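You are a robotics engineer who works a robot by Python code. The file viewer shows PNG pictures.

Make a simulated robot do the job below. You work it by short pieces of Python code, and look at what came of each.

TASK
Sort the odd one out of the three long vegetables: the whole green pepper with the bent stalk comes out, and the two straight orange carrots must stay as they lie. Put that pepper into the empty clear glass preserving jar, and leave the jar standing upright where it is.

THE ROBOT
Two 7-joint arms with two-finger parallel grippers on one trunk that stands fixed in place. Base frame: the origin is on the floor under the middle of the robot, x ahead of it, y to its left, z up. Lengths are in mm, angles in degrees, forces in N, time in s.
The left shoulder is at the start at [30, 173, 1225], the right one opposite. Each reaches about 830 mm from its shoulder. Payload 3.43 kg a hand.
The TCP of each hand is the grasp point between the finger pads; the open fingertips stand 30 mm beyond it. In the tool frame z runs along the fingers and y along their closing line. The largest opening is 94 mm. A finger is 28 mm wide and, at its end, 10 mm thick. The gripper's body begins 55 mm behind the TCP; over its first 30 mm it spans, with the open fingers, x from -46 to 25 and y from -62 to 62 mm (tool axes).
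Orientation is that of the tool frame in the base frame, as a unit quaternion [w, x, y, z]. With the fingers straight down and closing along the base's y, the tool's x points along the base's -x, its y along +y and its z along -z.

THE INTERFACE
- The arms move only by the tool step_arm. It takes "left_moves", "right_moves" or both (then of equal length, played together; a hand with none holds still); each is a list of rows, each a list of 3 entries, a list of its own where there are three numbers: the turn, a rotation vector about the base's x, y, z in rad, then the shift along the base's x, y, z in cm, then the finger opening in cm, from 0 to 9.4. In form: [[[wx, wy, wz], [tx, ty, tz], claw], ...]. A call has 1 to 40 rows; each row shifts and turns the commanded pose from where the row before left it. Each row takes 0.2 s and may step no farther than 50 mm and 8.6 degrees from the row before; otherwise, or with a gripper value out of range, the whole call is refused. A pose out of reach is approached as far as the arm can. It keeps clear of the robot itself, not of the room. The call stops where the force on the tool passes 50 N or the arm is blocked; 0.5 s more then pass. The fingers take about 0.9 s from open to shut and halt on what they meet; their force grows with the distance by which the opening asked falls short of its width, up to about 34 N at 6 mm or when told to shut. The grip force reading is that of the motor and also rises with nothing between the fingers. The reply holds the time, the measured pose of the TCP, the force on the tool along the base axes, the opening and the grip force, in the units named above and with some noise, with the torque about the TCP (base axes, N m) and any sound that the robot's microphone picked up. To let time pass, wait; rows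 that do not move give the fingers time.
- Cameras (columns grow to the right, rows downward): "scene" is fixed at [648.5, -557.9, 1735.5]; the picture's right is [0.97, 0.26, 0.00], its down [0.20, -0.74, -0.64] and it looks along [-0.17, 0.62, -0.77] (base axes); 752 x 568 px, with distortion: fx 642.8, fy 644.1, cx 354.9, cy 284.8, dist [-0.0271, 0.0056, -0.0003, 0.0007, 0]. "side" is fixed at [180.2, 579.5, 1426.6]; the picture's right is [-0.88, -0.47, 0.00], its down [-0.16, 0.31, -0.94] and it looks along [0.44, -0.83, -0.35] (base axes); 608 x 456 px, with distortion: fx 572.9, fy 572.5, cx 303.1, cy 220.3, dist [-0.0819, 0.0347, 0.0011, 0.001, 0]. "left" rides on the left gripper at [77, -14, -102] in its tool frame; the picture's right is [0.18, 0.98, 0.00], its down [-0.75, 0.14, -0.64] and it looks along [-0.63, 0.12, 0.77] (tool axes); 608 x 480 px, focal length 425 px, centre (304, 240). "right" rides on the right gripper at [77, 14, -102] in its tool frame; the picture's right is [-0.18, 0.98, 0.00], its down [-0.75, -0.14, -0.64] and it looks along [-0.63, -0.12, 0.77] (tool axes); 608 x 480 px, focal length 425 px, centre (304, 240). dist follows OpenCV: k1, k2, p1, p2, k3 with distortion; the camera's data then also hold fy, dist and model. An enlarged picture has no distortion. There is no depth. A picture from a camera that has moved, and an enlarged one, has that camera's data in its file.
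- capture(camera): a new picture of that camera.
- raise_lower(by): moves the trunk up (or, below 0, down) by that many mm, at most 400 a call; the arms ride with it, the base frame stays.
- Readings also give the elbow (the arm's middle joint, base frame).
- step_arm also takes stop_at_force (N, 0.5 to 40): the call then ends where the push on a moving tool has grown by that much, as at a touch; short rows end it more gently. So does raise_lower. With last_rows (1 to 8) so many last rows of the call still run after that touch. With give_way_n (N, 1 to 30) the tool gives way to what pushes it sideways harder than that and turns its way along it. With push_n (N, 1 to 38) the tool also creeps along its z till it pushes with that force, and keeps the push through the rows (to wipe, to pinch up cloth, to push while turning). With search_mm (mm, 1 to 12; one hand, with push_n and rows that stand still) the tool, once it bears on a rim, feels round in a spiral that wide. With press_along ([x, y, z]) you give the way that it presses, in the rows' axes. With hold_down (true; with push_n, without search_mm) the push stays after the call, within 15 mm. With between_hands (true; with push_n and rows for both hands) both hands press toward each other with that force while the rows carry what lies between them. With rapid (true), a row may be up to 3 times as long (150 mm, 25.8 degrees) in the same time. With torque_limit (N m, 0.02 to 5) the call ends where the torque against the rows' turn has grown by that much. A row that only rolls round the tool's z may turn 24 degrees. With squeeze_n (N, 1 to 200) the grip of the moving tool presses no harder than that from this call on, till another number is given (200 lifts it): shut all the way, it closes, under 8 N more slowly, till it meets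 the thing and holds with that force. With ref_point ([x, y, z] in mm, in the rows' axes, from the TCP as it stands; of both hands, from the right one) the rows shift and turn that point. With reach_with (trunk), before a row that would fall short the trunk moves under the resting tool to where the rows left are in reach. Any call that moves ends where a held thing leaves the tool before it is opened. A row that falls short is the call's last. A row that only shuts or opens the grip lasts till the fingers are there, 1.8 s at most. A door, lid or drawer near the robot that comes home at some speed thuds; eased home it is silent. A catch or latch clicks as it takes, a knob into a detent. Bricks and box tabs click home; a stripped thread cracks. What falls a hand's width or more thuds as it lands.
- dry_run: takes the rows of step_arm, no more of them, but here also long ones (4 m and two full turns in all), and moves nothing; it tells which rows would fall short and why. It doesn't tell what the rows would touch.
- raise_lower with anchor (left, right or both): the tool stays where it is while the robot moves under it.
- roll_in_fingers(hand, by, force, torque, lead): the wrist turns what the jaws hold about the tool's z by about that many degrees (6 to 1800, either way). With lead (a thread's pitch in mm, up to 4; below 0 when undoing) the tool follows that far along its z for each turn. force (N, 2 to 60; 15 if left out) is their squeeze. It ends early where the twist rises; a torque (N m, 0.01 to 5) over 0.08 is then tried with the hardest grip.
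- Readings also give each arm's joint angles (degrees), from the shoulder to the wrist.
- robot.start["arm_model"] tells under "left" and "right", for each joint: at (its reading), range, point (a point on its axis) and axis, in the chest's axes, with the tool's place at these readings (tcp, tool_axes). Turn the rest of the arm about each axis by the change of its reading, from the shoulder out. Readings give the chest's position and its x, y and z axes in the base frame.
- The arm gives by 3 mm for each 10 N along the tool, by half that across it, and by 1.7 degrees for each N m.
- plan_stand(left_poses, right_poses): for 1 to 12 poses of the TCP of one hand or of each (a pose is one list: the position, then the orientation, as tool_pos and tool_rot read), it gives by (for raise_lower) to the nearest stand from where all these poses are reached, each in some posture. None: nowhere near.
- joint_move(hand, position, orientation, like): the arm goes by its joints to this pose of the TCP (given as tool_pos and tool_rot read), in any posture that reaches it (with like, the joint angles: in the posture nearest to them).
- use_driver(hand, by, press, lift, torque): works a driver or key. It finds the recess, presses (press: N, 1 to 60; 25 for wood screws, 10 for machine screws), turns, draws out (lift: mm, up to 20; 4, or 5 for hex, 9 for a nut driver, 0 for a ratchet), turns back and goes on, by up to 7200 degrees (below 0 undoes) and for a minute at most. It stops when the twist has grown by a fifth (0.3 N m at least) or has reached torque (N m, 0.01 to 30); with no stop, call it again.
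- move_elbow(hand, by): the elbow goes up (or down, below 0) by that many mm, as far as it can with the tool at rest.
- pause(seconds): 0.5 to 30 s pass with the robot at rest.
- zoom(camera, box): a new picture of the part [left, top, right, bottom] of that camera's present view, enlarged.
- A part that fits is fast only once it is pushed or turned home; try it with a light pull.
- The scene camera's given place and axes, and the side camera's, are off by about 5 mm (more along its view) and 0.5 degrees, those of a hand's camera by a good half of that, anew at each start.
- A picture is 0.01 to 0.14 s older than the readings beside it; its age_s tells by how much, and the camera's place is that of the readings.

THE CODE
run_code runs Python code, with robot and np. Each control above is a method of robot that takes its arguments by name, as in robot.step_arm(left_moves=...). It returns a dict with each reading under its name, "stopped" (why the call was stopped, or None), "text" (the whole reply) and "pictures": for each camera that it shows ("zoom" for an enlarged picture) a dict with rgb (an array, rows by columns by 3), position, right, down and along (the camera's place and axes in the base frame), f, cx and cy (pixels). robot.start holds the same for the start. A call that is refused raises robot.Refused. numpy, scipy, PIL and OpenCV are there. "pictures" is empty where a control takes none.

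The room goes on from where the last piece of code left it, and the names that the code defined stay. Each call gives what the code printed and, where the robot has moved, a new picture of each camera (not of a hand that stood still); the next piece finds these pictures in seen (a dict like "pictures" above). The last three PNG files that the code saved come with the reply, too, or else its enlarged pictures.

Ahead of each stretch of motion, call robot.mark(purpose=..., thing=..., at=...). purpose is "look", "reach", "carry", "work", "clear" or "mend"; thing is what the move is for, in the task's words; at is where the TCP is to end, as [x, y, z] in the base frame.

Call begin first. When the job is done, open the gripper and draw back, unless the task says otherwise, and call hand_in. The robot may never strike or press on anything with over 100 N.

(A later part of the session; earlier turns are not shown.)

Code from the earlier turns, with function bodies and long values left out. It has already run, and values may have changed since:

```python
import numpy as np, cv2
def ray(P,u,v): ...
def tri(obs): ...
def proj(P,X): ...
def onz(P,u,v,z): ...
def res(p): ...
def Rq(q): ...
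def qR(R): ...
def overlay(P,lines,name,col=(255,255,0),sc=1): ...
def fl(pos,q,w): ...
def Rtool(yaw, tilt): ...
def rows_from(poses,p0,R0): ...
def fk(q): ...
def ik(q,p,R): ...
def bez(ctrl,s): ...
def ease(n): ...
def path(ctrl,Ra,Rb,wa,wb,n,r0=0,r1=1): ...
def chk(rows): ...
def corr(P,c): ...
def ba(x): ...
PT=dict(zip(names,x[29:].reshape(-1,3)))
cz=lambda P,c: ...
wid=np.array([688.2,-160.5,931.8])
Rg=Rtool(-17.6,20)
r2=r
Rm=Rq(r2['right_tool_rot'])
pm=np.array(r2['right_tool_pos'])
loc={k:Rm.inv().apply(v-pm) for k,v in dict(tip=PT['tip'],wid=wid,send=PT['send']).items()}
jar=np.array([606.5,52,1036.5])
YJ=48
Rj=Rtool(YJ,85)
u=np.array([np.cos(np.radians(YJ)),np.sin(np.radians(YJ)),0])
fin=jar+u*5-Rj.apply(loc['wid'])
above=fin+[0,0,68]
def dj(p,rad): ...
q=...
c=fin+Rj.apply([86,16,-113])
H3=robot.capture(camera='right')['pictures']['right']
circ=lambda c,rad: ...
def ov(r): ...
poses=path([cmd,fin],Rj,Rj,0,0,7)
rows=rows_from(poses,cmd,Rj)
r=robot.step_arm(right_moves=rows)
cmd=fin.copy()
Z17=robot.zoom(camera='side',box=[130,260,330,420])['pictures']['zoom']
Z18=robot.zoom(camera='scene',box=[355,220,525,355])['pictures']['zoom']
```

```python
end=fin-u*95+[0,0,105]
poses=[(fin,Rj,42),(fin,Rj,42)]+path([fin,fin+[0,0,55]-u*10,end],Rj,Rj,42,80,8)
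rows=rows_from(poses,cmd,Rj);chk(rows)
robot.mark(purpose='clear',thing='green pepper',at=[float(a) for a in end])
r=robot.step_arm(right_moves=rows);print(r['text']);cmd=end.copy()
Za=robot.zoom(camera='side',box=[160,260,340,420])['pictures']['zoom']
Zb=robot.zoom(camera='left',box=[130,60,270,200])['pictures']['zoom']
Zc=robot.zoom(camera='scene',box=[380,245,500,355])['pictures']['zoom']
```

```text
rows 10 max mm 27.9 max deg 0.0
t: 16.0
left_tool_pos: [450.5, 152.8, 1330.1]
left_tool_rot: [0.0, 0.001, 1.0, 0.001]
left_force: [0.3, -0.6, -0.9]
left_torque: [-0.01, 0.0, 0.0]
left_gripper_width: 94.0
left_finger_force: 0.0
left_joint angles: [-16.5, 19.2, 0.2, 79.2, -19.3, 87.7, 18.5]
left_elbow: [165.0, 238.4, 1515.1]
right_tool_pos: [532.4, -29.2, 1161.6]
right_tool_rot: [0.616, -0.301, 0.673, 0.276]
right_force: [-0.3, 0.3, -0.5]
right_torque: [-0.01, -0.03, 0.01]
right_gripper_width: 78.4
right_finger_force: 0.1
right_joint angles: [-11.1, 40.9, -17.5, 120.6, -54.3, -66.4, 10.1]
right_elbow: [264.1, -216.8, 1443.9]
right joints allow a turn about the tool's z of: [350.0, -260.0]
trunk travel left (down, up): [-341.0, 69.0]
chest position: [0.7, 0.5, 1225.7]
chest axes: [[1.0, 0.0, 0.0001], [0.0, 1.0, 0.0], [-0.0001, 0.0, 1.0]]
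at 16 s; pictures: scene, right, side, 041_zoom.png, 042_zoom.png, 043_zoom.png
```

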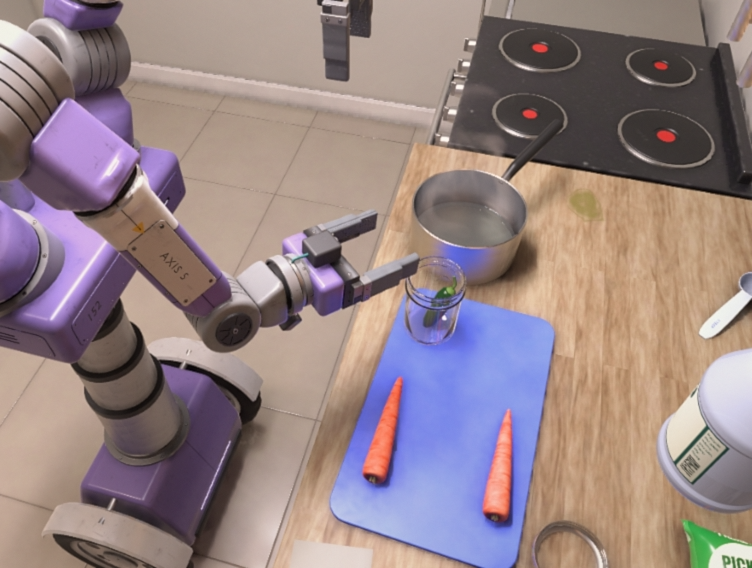

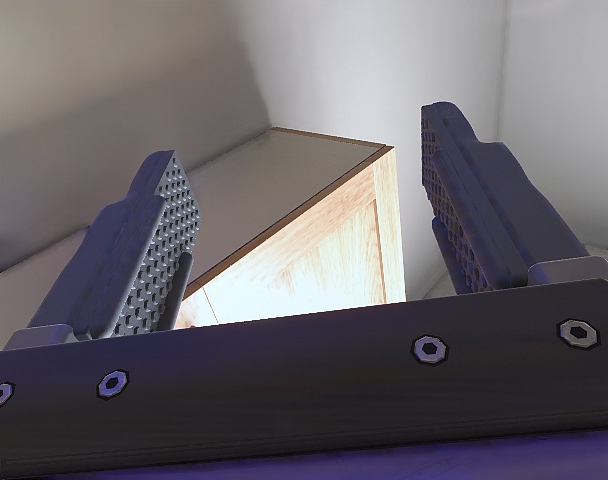

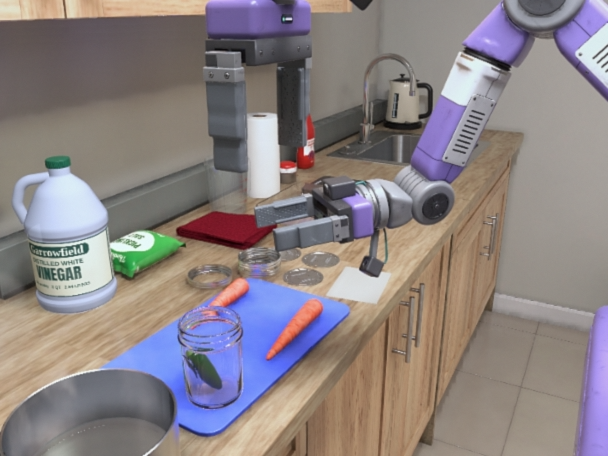

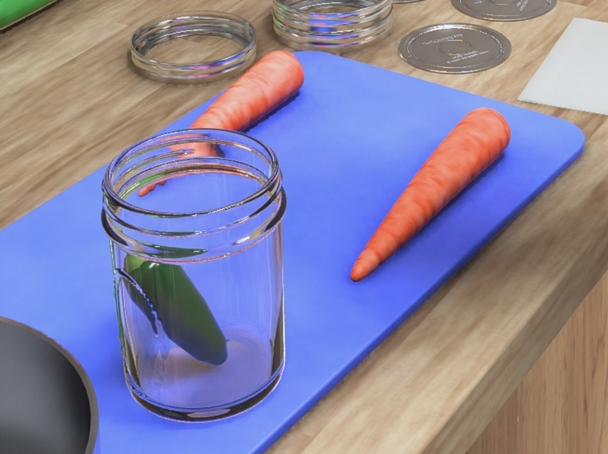

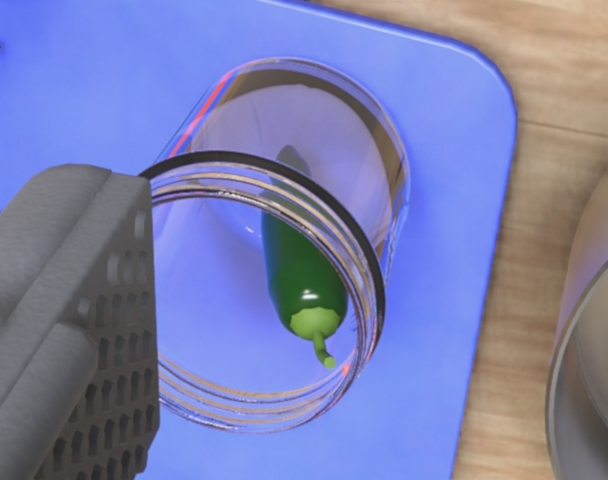

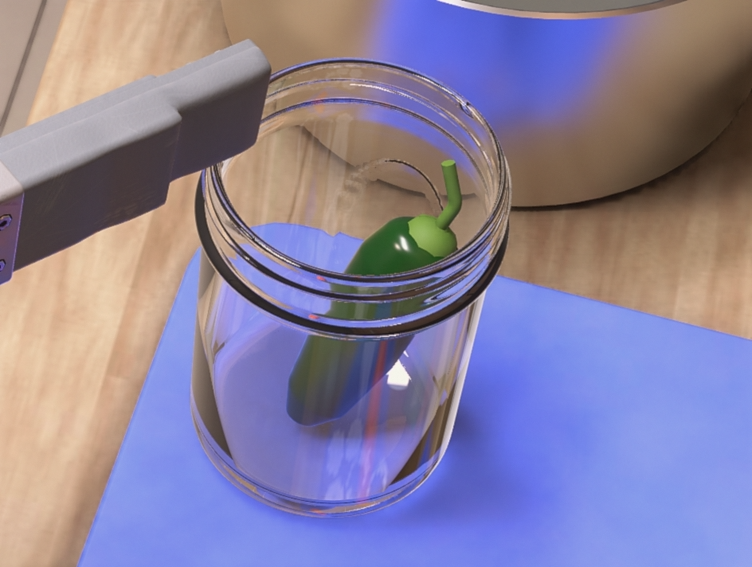

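Request:
hand_in()

```text
Handed in.
```

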